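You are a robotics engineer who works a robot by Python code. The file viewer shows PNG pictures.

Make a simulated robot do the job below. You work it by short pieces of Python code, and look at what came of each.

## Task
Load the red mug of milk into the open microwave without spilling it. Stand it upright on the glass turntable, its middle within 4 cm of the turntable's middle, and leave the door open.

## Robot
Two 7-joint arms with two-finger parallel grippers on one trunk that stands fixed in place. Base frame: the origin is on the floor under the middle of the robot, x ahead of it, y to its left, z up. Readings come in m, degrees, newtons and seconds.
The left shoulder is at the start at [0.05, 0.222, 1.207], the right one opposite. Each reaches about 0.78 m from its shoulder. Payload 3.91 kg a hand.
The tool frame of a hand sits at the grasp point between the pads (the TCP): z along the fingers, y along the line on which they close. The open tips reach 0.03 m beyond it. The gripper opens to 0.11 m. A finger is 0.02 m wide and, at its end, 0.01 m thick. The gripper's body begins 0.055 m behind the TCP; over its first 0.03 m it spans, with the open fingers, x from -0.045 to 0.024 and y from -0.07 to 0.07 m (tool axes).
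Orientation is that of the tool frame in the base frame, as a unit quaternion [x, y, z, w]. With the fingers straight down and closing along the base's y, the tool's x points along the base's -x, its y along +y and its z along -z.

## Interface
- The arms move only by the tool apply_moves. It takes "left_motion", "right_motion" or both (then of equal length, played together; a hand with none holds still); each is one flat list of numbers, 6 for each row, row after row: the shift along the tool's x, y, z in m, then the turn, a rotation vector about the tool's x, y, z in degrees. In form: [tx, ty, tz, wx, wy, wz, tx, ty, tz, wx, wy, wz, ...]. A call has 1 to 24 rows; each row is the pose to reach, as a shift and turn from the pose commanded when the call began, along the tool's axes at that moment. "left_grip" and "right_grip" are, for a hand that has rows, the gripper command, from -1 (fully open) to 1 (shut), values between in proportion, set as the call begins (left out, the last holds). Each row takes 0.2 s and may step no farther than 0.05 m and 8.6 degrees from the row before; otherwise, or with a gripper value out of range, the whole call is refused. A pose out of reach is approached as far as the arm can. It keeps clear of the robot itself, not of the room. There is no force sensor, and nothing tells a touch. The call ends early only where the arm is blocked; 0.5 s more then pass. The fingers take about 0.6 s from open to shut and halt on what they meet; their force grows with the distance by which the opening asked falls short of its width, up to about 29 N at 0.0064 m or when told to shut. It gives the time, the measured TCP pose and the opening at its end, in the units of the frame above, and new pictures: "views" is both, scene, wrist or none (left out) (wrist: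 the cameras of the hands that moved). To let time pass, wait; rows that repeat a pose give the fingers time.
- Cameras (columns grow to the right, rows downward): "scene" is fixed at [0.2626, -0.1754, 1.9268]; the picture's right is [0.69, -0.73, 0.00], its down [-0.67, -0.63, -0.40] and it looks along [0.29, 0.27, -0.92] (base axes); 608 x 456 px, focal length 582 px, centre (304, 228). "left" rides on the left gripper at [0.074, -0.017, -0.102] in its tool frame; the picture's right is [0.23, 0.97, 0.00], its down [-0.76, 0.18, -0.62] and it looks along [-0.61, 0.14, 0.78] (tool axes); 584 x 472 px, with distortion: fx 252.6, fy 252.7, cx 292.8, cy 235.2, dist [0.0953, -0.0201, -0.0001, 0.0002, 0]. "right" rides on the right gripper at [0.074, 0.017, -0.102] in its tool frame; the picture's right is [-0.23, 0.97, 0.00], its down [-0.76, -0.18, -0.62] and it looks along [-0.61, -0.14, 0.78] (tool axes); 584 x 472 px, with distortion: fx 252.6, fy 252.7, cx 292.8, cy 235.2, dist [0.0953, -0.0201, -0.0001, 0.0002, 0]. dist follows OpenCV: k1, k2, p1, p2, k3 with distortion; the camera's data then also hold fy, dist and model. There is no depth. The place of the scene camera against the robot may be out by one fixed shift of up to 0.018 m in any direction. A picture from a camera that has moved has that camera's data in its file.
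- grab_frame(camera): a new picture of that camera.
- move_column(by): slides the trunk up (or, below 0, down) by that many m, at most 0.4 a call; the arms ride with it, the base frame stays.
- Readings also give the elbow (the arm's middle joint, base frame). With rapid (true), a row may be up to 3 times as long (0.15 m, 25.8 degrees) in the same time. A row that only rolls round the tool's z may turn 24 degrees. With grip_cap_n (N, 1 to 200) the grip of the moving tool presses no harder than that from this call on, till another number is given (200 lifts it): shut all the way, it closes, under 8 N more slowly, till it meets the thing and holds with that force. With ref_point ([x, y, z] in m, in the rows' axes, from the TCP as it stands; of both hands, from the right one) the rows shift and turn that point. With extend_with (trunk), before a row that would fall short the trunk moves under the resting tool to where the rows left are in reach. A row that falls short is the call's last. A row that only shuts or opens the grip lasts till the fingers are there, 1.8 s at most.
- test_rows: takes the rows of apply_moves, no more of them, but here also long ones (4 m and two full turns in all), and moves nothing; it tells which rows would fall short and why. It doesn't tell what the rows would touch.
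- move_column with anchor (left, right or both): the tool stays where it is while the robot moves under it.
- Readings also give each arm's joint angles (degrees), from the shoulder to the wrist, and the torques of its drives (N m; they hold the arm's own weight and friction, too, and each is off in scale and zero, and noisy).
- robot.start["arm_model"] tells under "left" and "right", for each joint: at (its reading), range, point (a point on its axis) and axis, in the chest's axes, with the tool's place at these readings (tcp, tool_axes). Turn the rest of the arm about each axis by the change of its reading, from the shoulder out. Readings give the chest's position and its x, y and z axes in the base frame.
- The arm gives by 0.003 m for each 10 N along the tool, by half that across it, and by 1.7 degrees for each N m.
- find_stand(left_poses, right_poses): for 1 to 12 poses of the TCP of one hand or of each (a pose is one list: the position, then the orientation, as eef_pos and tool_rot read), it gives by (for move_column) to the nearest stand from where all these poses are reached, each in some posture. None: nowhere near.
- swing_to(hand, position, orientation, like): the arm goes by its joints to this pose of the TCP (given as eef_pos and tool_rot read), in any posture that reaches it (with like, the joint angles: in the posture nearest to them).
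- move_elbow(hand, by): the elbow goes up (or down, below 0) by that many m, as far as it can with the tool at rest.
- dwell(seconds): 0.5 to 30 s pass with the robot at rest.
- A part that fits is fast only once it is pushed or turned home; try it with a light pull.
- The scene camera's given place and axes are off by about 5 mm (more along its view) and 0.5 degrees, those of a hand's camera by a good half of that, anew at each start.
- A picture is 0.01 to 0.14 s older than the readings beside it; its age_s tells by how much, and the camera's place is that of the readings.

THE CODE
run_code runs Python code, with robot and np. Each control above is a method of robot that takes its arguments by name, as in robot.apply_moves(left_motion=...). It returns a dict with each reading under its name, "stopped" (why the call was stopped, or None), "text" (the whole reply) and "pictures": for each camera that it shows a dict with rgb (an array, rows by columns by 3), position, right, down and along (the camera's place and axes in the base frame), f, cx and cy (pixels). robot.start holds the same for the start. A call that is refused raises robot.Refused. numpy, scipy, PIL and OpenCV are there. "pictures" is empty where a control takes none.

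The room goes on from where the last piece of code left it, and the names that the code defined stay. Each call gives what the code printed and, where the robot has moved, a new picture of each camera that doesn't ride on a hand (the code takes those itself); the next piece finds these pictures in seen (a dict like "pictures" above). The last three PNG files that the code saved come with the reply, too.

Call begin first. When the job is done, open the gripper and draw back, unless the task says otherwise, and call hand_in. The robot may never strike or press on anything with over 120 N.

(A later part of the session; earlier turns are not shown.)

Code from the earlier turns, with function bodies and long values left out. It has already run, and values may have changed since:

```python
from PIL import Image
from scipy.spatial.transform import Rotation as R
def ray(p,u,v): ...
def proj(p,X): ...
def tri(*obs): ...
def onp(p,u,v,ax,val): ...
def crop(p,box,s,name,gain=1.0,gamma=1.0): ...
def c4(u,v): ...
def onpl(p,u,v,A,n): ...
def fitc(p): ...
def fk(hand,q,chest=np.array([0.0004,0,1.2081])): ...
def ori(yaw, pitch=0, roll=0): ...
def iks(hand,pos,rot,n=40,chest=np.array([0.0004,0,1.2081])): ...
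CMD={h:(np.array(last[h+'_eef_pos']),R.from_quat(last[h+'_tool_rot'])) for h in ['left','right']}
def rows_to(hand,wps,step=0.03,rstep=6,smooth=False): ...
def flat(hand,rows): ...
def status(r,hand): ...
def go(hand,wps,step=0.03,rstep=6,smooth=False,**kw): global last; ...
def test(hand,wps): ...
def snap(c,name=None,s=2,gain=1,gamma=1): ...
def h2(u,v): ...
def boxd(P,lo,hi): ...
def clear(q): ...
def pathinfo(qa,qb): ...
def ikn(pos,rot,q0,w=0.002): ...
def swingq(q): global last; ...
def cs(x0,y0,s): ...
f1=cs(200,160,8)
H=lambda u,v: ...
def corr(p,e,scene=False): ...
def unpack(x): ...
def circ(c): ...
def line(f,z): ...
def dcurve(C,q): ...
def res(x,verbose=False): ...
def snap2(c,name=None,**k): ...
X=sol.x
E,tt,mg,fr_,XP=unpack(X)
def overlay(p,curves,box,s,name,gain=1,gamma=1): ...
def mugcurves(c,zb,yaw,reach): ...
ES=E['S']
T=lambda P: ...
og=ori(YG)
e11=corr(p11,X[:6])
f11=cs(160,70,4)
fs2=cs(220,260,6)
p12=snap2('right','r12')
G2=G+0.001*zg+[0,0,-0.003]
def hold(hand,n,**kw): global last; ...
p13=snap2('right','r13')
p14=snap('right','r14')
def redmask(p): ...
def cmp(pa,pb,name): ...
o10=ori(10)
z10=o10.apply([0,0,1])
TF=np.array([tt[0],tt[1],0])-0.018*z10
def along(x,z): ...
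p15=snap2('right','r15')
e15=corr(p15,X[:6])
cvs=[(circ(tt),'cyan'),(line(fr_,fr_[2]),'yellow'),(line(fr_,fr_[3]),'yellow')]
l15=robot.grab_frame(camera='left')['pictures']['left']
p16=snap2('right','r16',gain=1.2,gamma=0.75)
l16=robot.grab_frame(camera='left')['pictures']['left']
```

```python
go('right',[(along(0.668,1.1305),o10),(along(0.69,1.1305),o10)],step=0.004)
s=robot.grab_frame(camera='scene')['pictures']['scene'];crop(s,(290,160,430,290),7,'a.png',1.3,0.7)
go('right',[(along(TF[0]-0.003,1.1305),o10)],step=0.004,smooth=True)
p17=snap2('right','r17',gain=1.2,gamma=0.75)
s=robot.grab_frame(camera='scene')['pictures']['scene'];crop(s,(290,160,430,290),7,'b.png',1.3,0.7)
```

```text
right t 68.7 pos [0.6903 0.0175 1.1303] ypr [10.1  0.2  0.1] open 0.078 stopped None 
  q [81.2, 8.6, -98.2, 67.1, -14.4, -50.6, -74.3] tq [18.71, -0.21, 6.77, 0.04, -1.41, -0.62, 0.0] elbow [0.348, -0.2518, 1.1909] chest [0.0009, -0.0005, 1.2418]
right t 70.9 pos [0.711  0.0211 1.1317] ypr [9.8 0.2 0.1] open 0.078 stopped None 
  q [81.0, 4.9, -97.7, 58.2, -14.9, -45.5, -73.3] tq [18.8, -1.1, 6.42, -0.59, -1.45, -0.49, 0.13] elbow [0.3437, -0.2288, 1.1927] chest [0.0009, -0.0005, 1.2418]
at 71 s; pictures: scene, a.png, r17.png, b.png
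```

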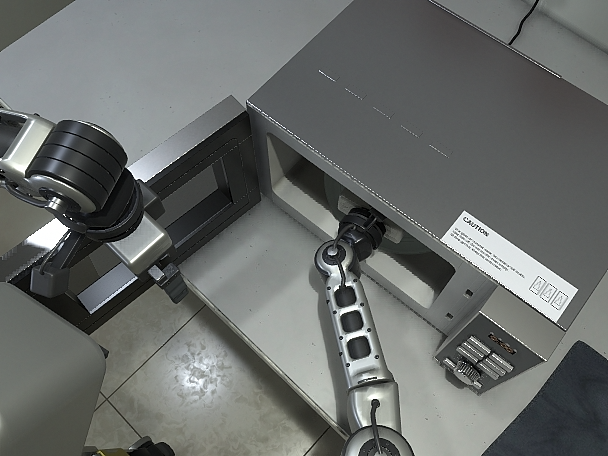

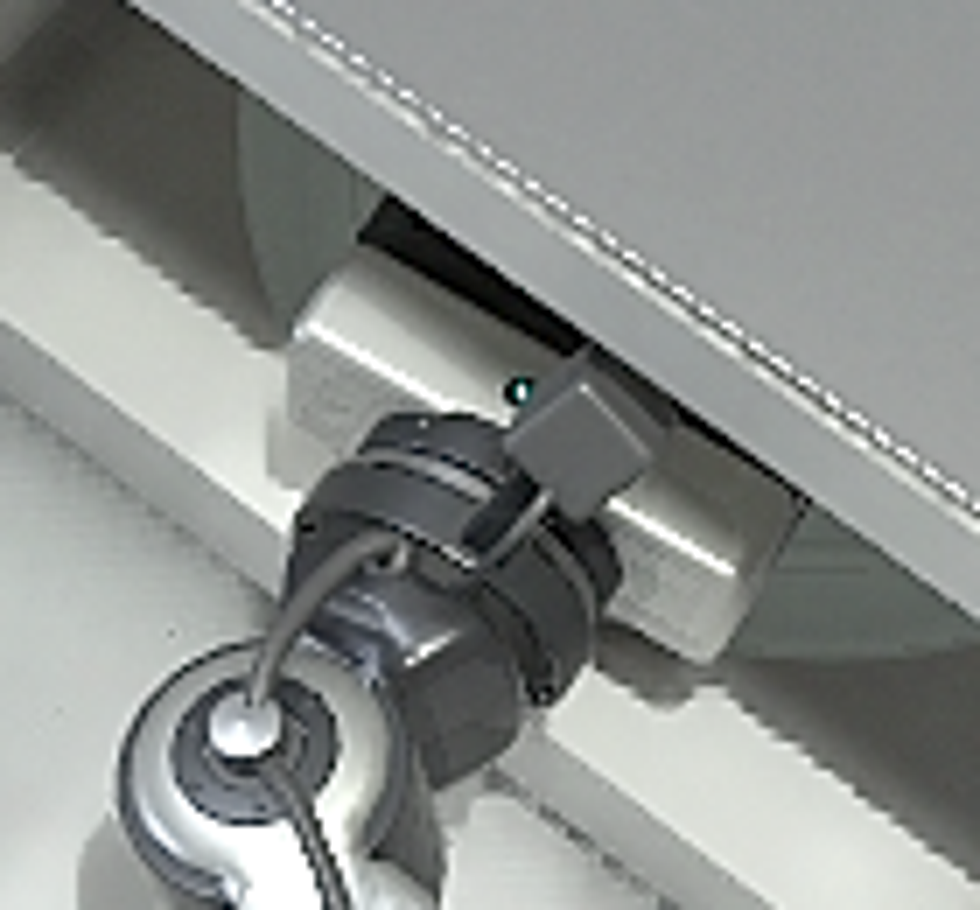

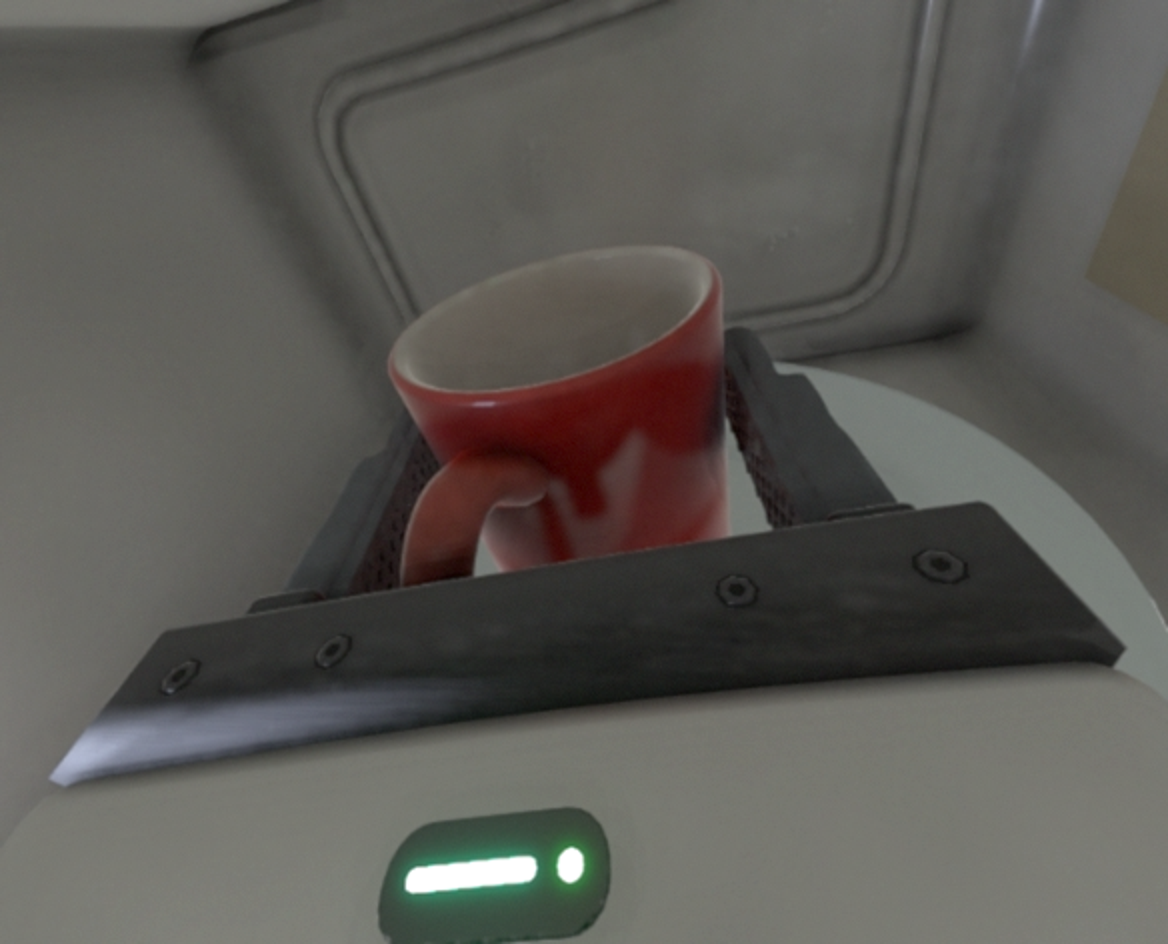

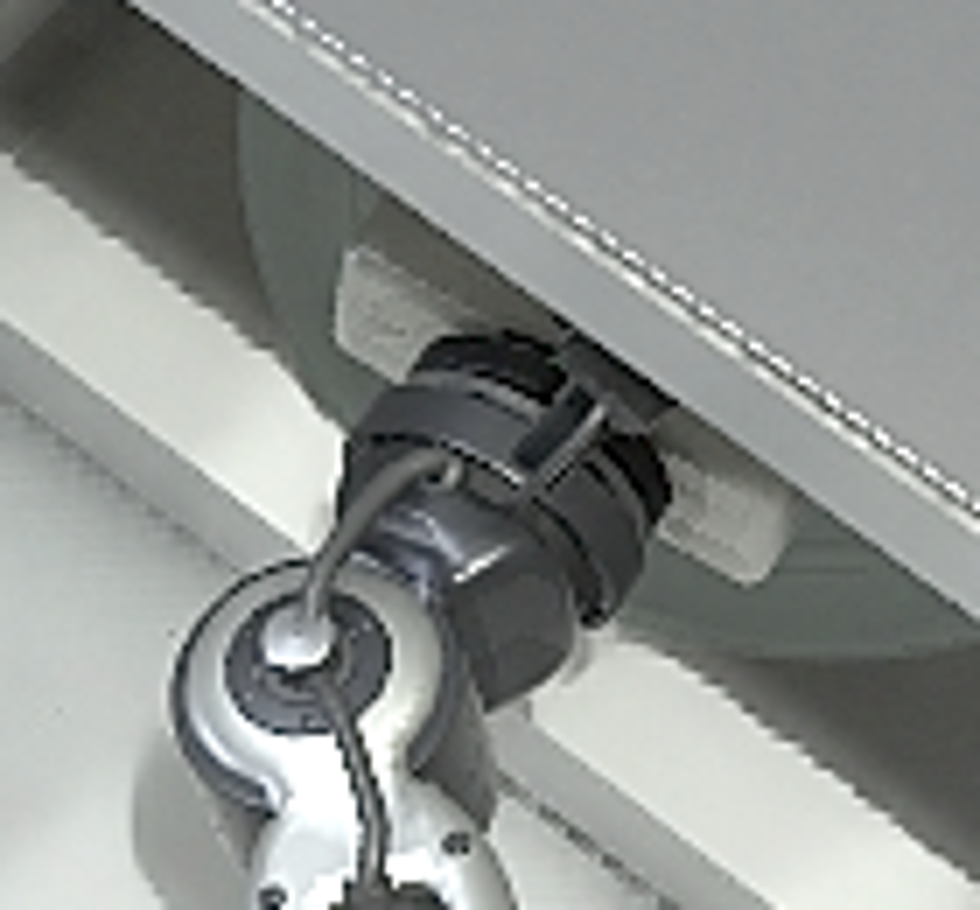

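```python
z=1.1305;log=[]
for i in range(7):
    z-=0.0015
    rows=[(along(TF[0]-0.003,z),o10)]*2
    r=robot.apply_moves(right_motion=flat('right',rows));CMD['right']=rows[-1];last=r
    tq=np.mean([r['right_joint torques']]+[robot.dwell(seconds=0.5)['right_joint torques'] for k in range(2)],0)
    e=(R.from_quat(r['right_tool_rot'])*ori(0).inv()).as_euler('ZYX',degrees=True)
    print(round(z,4),r['right_eef_pos'],np.round(e,2),np.round(tq,2),r['stopped']);log.append(tq)
    if tq[4]>-0.85 or tq[0]<14.0 or r['stopped']: break
p18=snap('right','r18',gain=1.2,gamma=0.75)
```

```text
1.129 [0.7119, 0.0226, 1.1288] [9.9  0.39 0.2 ] [19.38 -0.8   6.5  -0.38 -1.36 -0.59  0.06] None
1.1275 [0.7121, 0.0228, 1.1268] [9.98 0.24 0.1 ] [19.19 -0.53  6.35 -0.72 -1.35 -0.63  0.04] None
1.126 [0.7115, 0.0227, 1.125] [10.07  0.16  0.01] [19.19 -0.53  6.34 -0.71 -1.38 -0.65  0.08] None
1.1245 [0.7113, 0.023, 1.1252] [10.06  0.08  0.01] [16.94 -0.99  5.39 -0.55 -0.95 -0.37  0.11] None
1.123 [0.7114, 0.023, 1.1252] [9.9  0.24 0.02] [14.47 -0.54  4.32 -0.2  -0.42 -0.17  0.11] None
at 79 s; pictures: scene, r18.png
```

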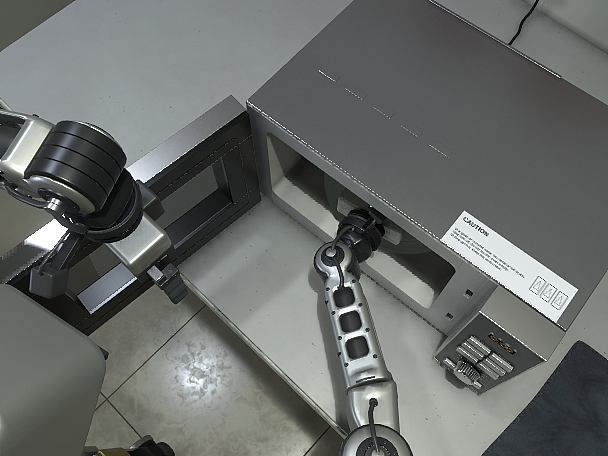

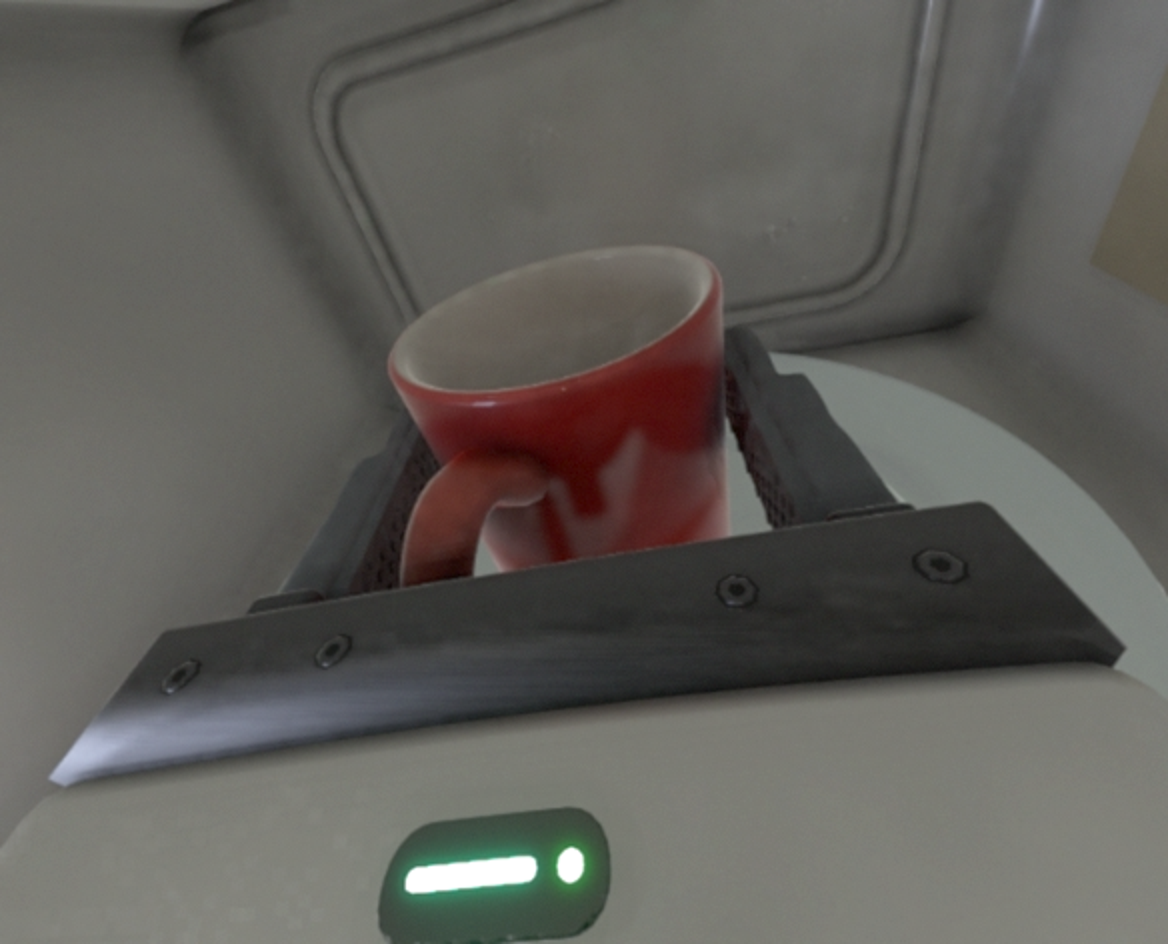

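```python
go('right',[(along(TF[0]-0.003,1.124),o10)],step=0.001)
hold('right',4,right_grip=-0.52)
hold('right',4,right_grip=-1)
p19=snap('right','r19',gain=1.2,gamma=0.75)
go('right',[(along(0.665,1.127),o10)],step=0.006,smooth=True)
p20=snap2('right','r20',gain=1.2,gamma=0.75)
```

```text
right t 79.8 pos [0.7113 0.023  1.1252] ypr [9.9 0.1 0. ] open 0.078 stopped None 
  q [81.5, 4.6, -99.7, 57.9, -14.8, -45.7, -71.4] tq [15.47, -0.79, 4.49, -0.68, -0.49, -0.19, 0.1] elbow [0.3448, -0.2266, 1.1926] chest [0.0001, -0.0001, 1.2391]
right t 81.0 pos [0.711  0.021  1.1236] ypr [10.1  0.1  0. ] open 0.084 stopped None 
  q [81.5, 4.8, -99.8, 58.2, -14.9, -45.9, -71.5] tq [16.13, -0.97, 5.03, -0.57, -0.73, -0.3, 0.05] elbow [0.3435, -0.2278, 1.1901] chest [0.0003, -0.0002, 1.2391]
right t 82.2 pos [0.7109 0.021  1.1236] ypr [9.9 0.1 0. ] open 0.11 stopped None 
  q [81.5, 4.8, -99.8, 58.2, -14.9, -45.9, -71.5] tq [15.93, -0.36, 5.28, -0.38, -0.71, -0.32, 0.06] elbow [0.3435, -0.2278, 1.1901] chest [0.0003, -0.0002, 1.2391]
right t 84.9 pos [0.6657 0.0128 1.1285] ypr [10.   0.2 -0.1] open 0.11 stopped None 
  q [81.8, 11.9, -99.6, 75.5, -13.8, -55.8, -74.5] tq [14.95, 0.02, 5.82, -0.13, -0.78, -0.25, 0.04] elbow [0.3424, -0.2628, 1.1921] chest [0.0003, -0.0002, 1.2391]
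at 85 s; pictures: scene, r19.png, r20.png
```

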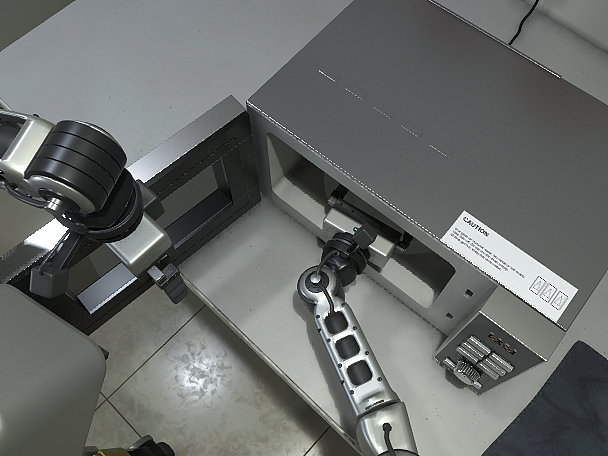

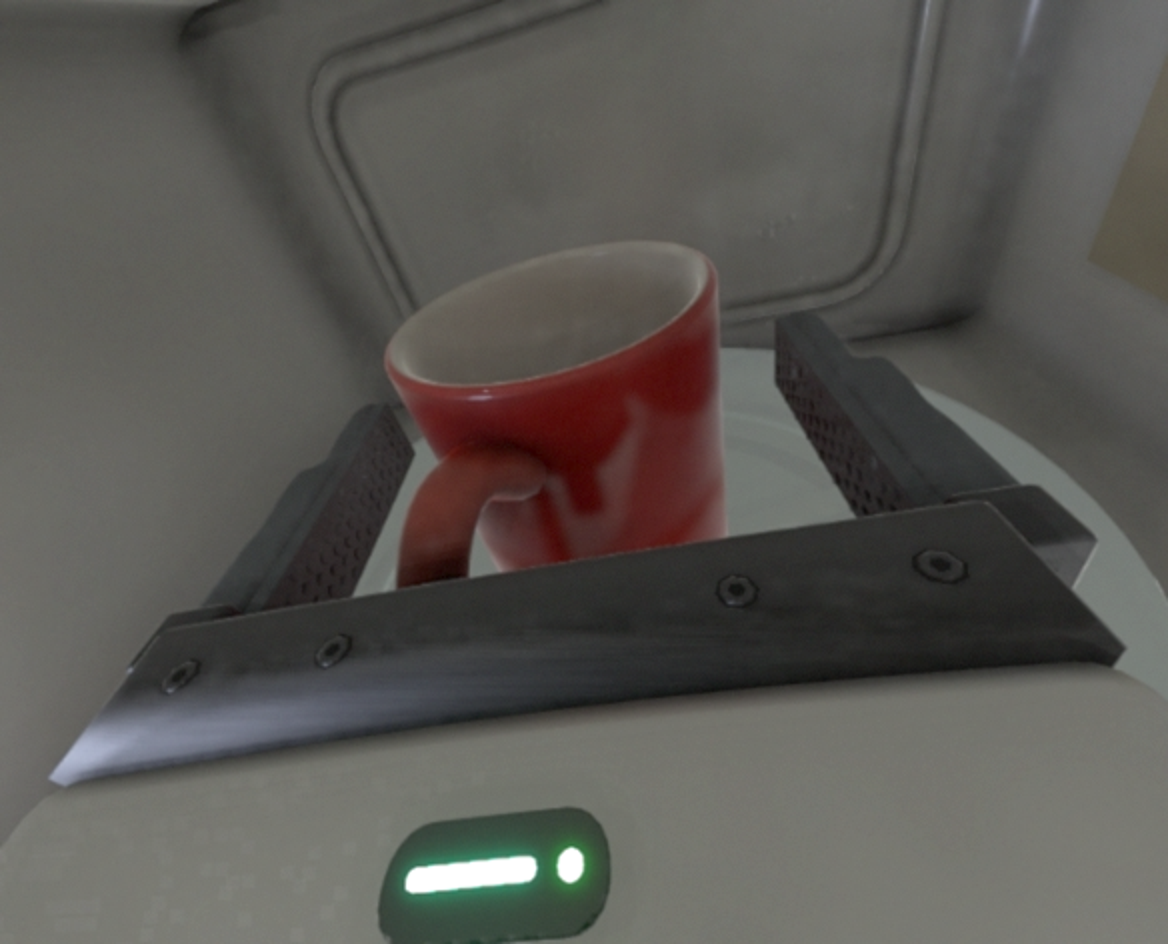

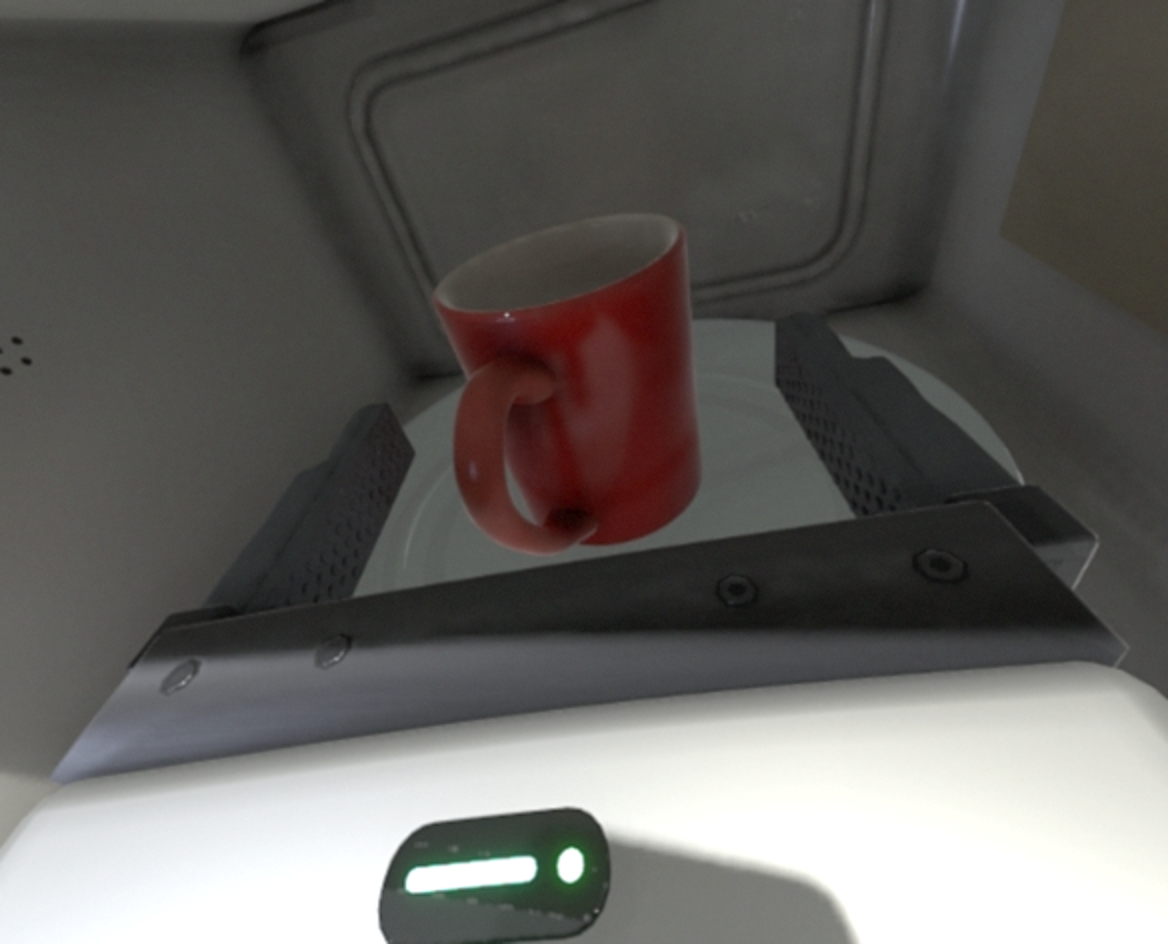

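```python
go('right',[(along(0.57,1.135),o10)],step=0.015,smooth=True)
p21=snap2('right','r21',gain=1.2,gamma=0.75)
go('right',[(along(0.49,1.15),o10),((0.46,-0.04,1.20),o10)],step=0.02)
p22=snap2('right','r22',gain=1.2,gamma=0.75)
mc=[0.7114+0.018*z10[0],0.023+0.018*z10[1],1.0605+0.0965,0.04]
cvs=[(circ(tt),'cyan'),(circ(mc),'lime'),(circ([mc[0],mc[1],1.0605,0.038]),'yellow')]
overlay(corr(p21,X[:6]),cvs,(170,70,450,280),4,'r21.png',1.5,0.7)
overlay(corr(p22,X[:6]),cvs,(200,100,420,270),5,'b.png',1.5,0.7)
print(mc,np.hypot(mc[0]-tt[0],mc[1]-tt[1]))
```

```text
right t 87.9 pos [ 0.5697 -0.0038  1.1351] ypr [10.   0.2 -0.1] open 0.11 stopped None 
  q [81.2, 21.5, -100.3, 102.9, -14.4, -73.5, -78.4] tq [13.27, 0.1, 6.26, 0.38, -0.94, -0.3, 0.01] elbow [0.3329, -0.3145, 1.196] chest [-0.0002, -0.0011, 1.2433]
right t 90.7 pos [ 0.461  -0.0403  1.2012] ypr [10.1  0.2  0. ] open 0.11 stopped None 
  q [86.2, 30.6, -96.1, 132.5, -7.5, -92.3, -86.3] tq [11.11, -0.38, 5.62, 0.13, -0.92, 0.0, 0.03] elbow [0.3164, -0.3535, 1.2211] chest [-0.0001, -0.0011, 1.2428]
[np.float64(0.7291265395542198), np.float64(0.026125667198004746), 1.157, 0.04] 0.002824944302619626
at 91 s; pictures: scene, r22.png, r21.png, b.png
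```

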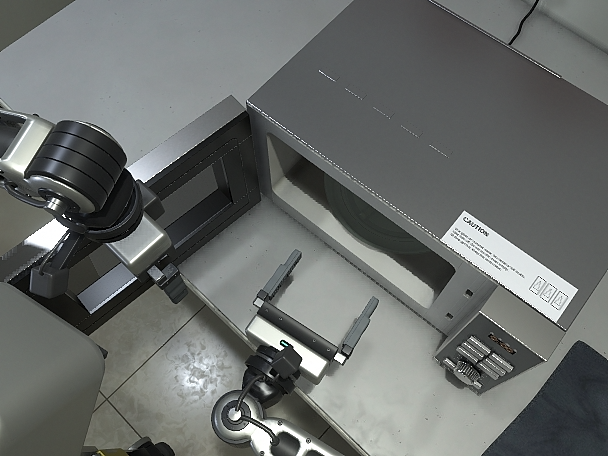

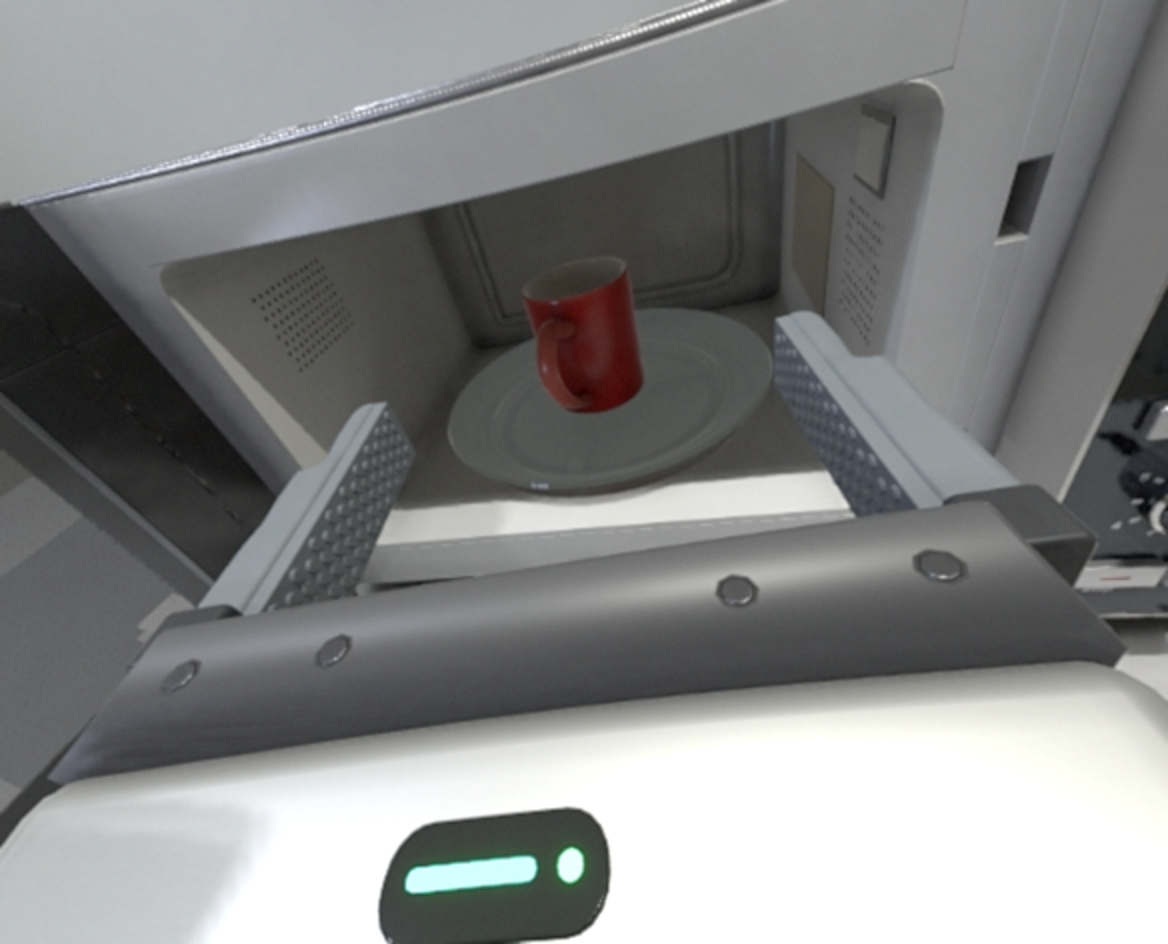

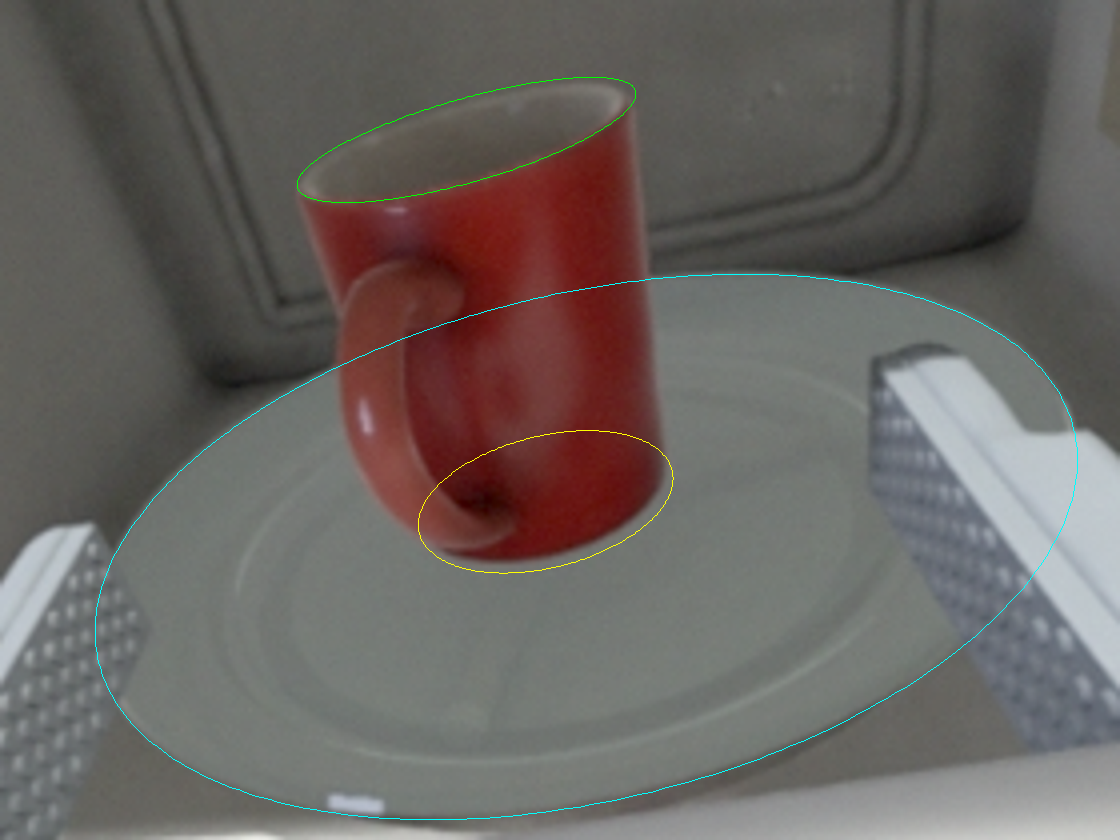

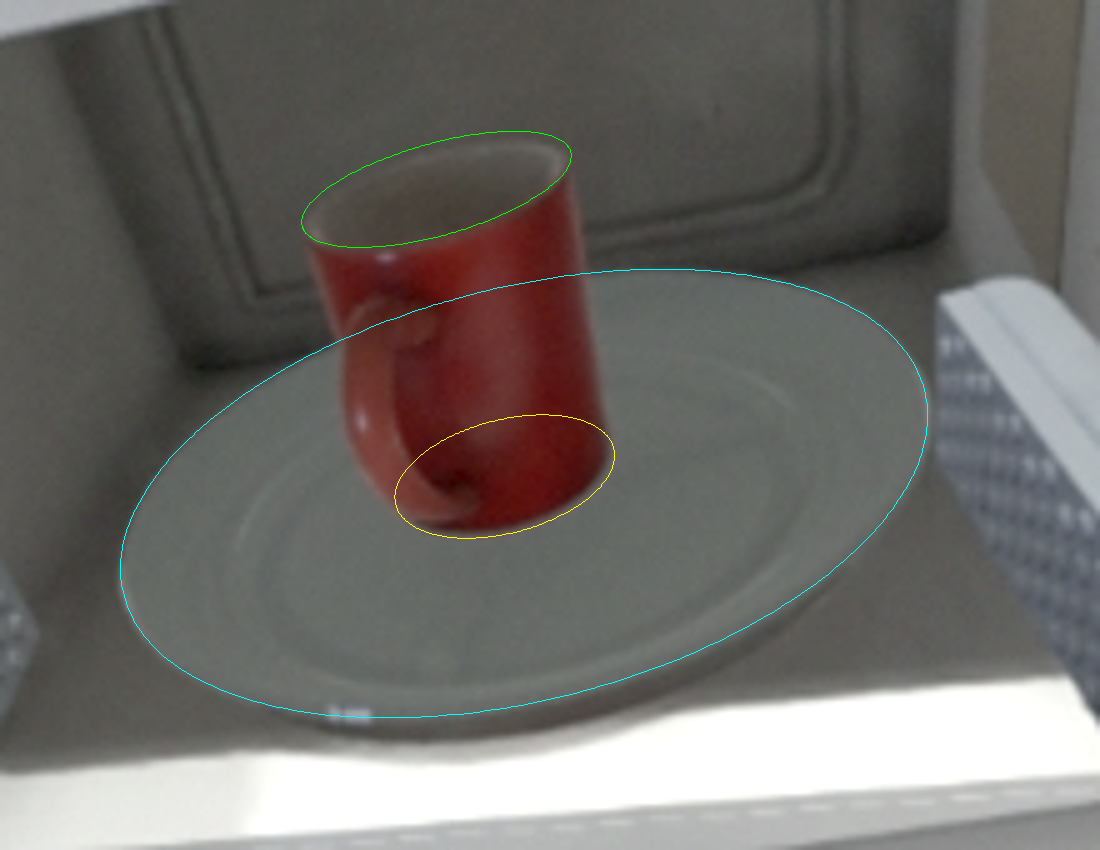

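Request:
hand_in()

```text
Handed in.
```

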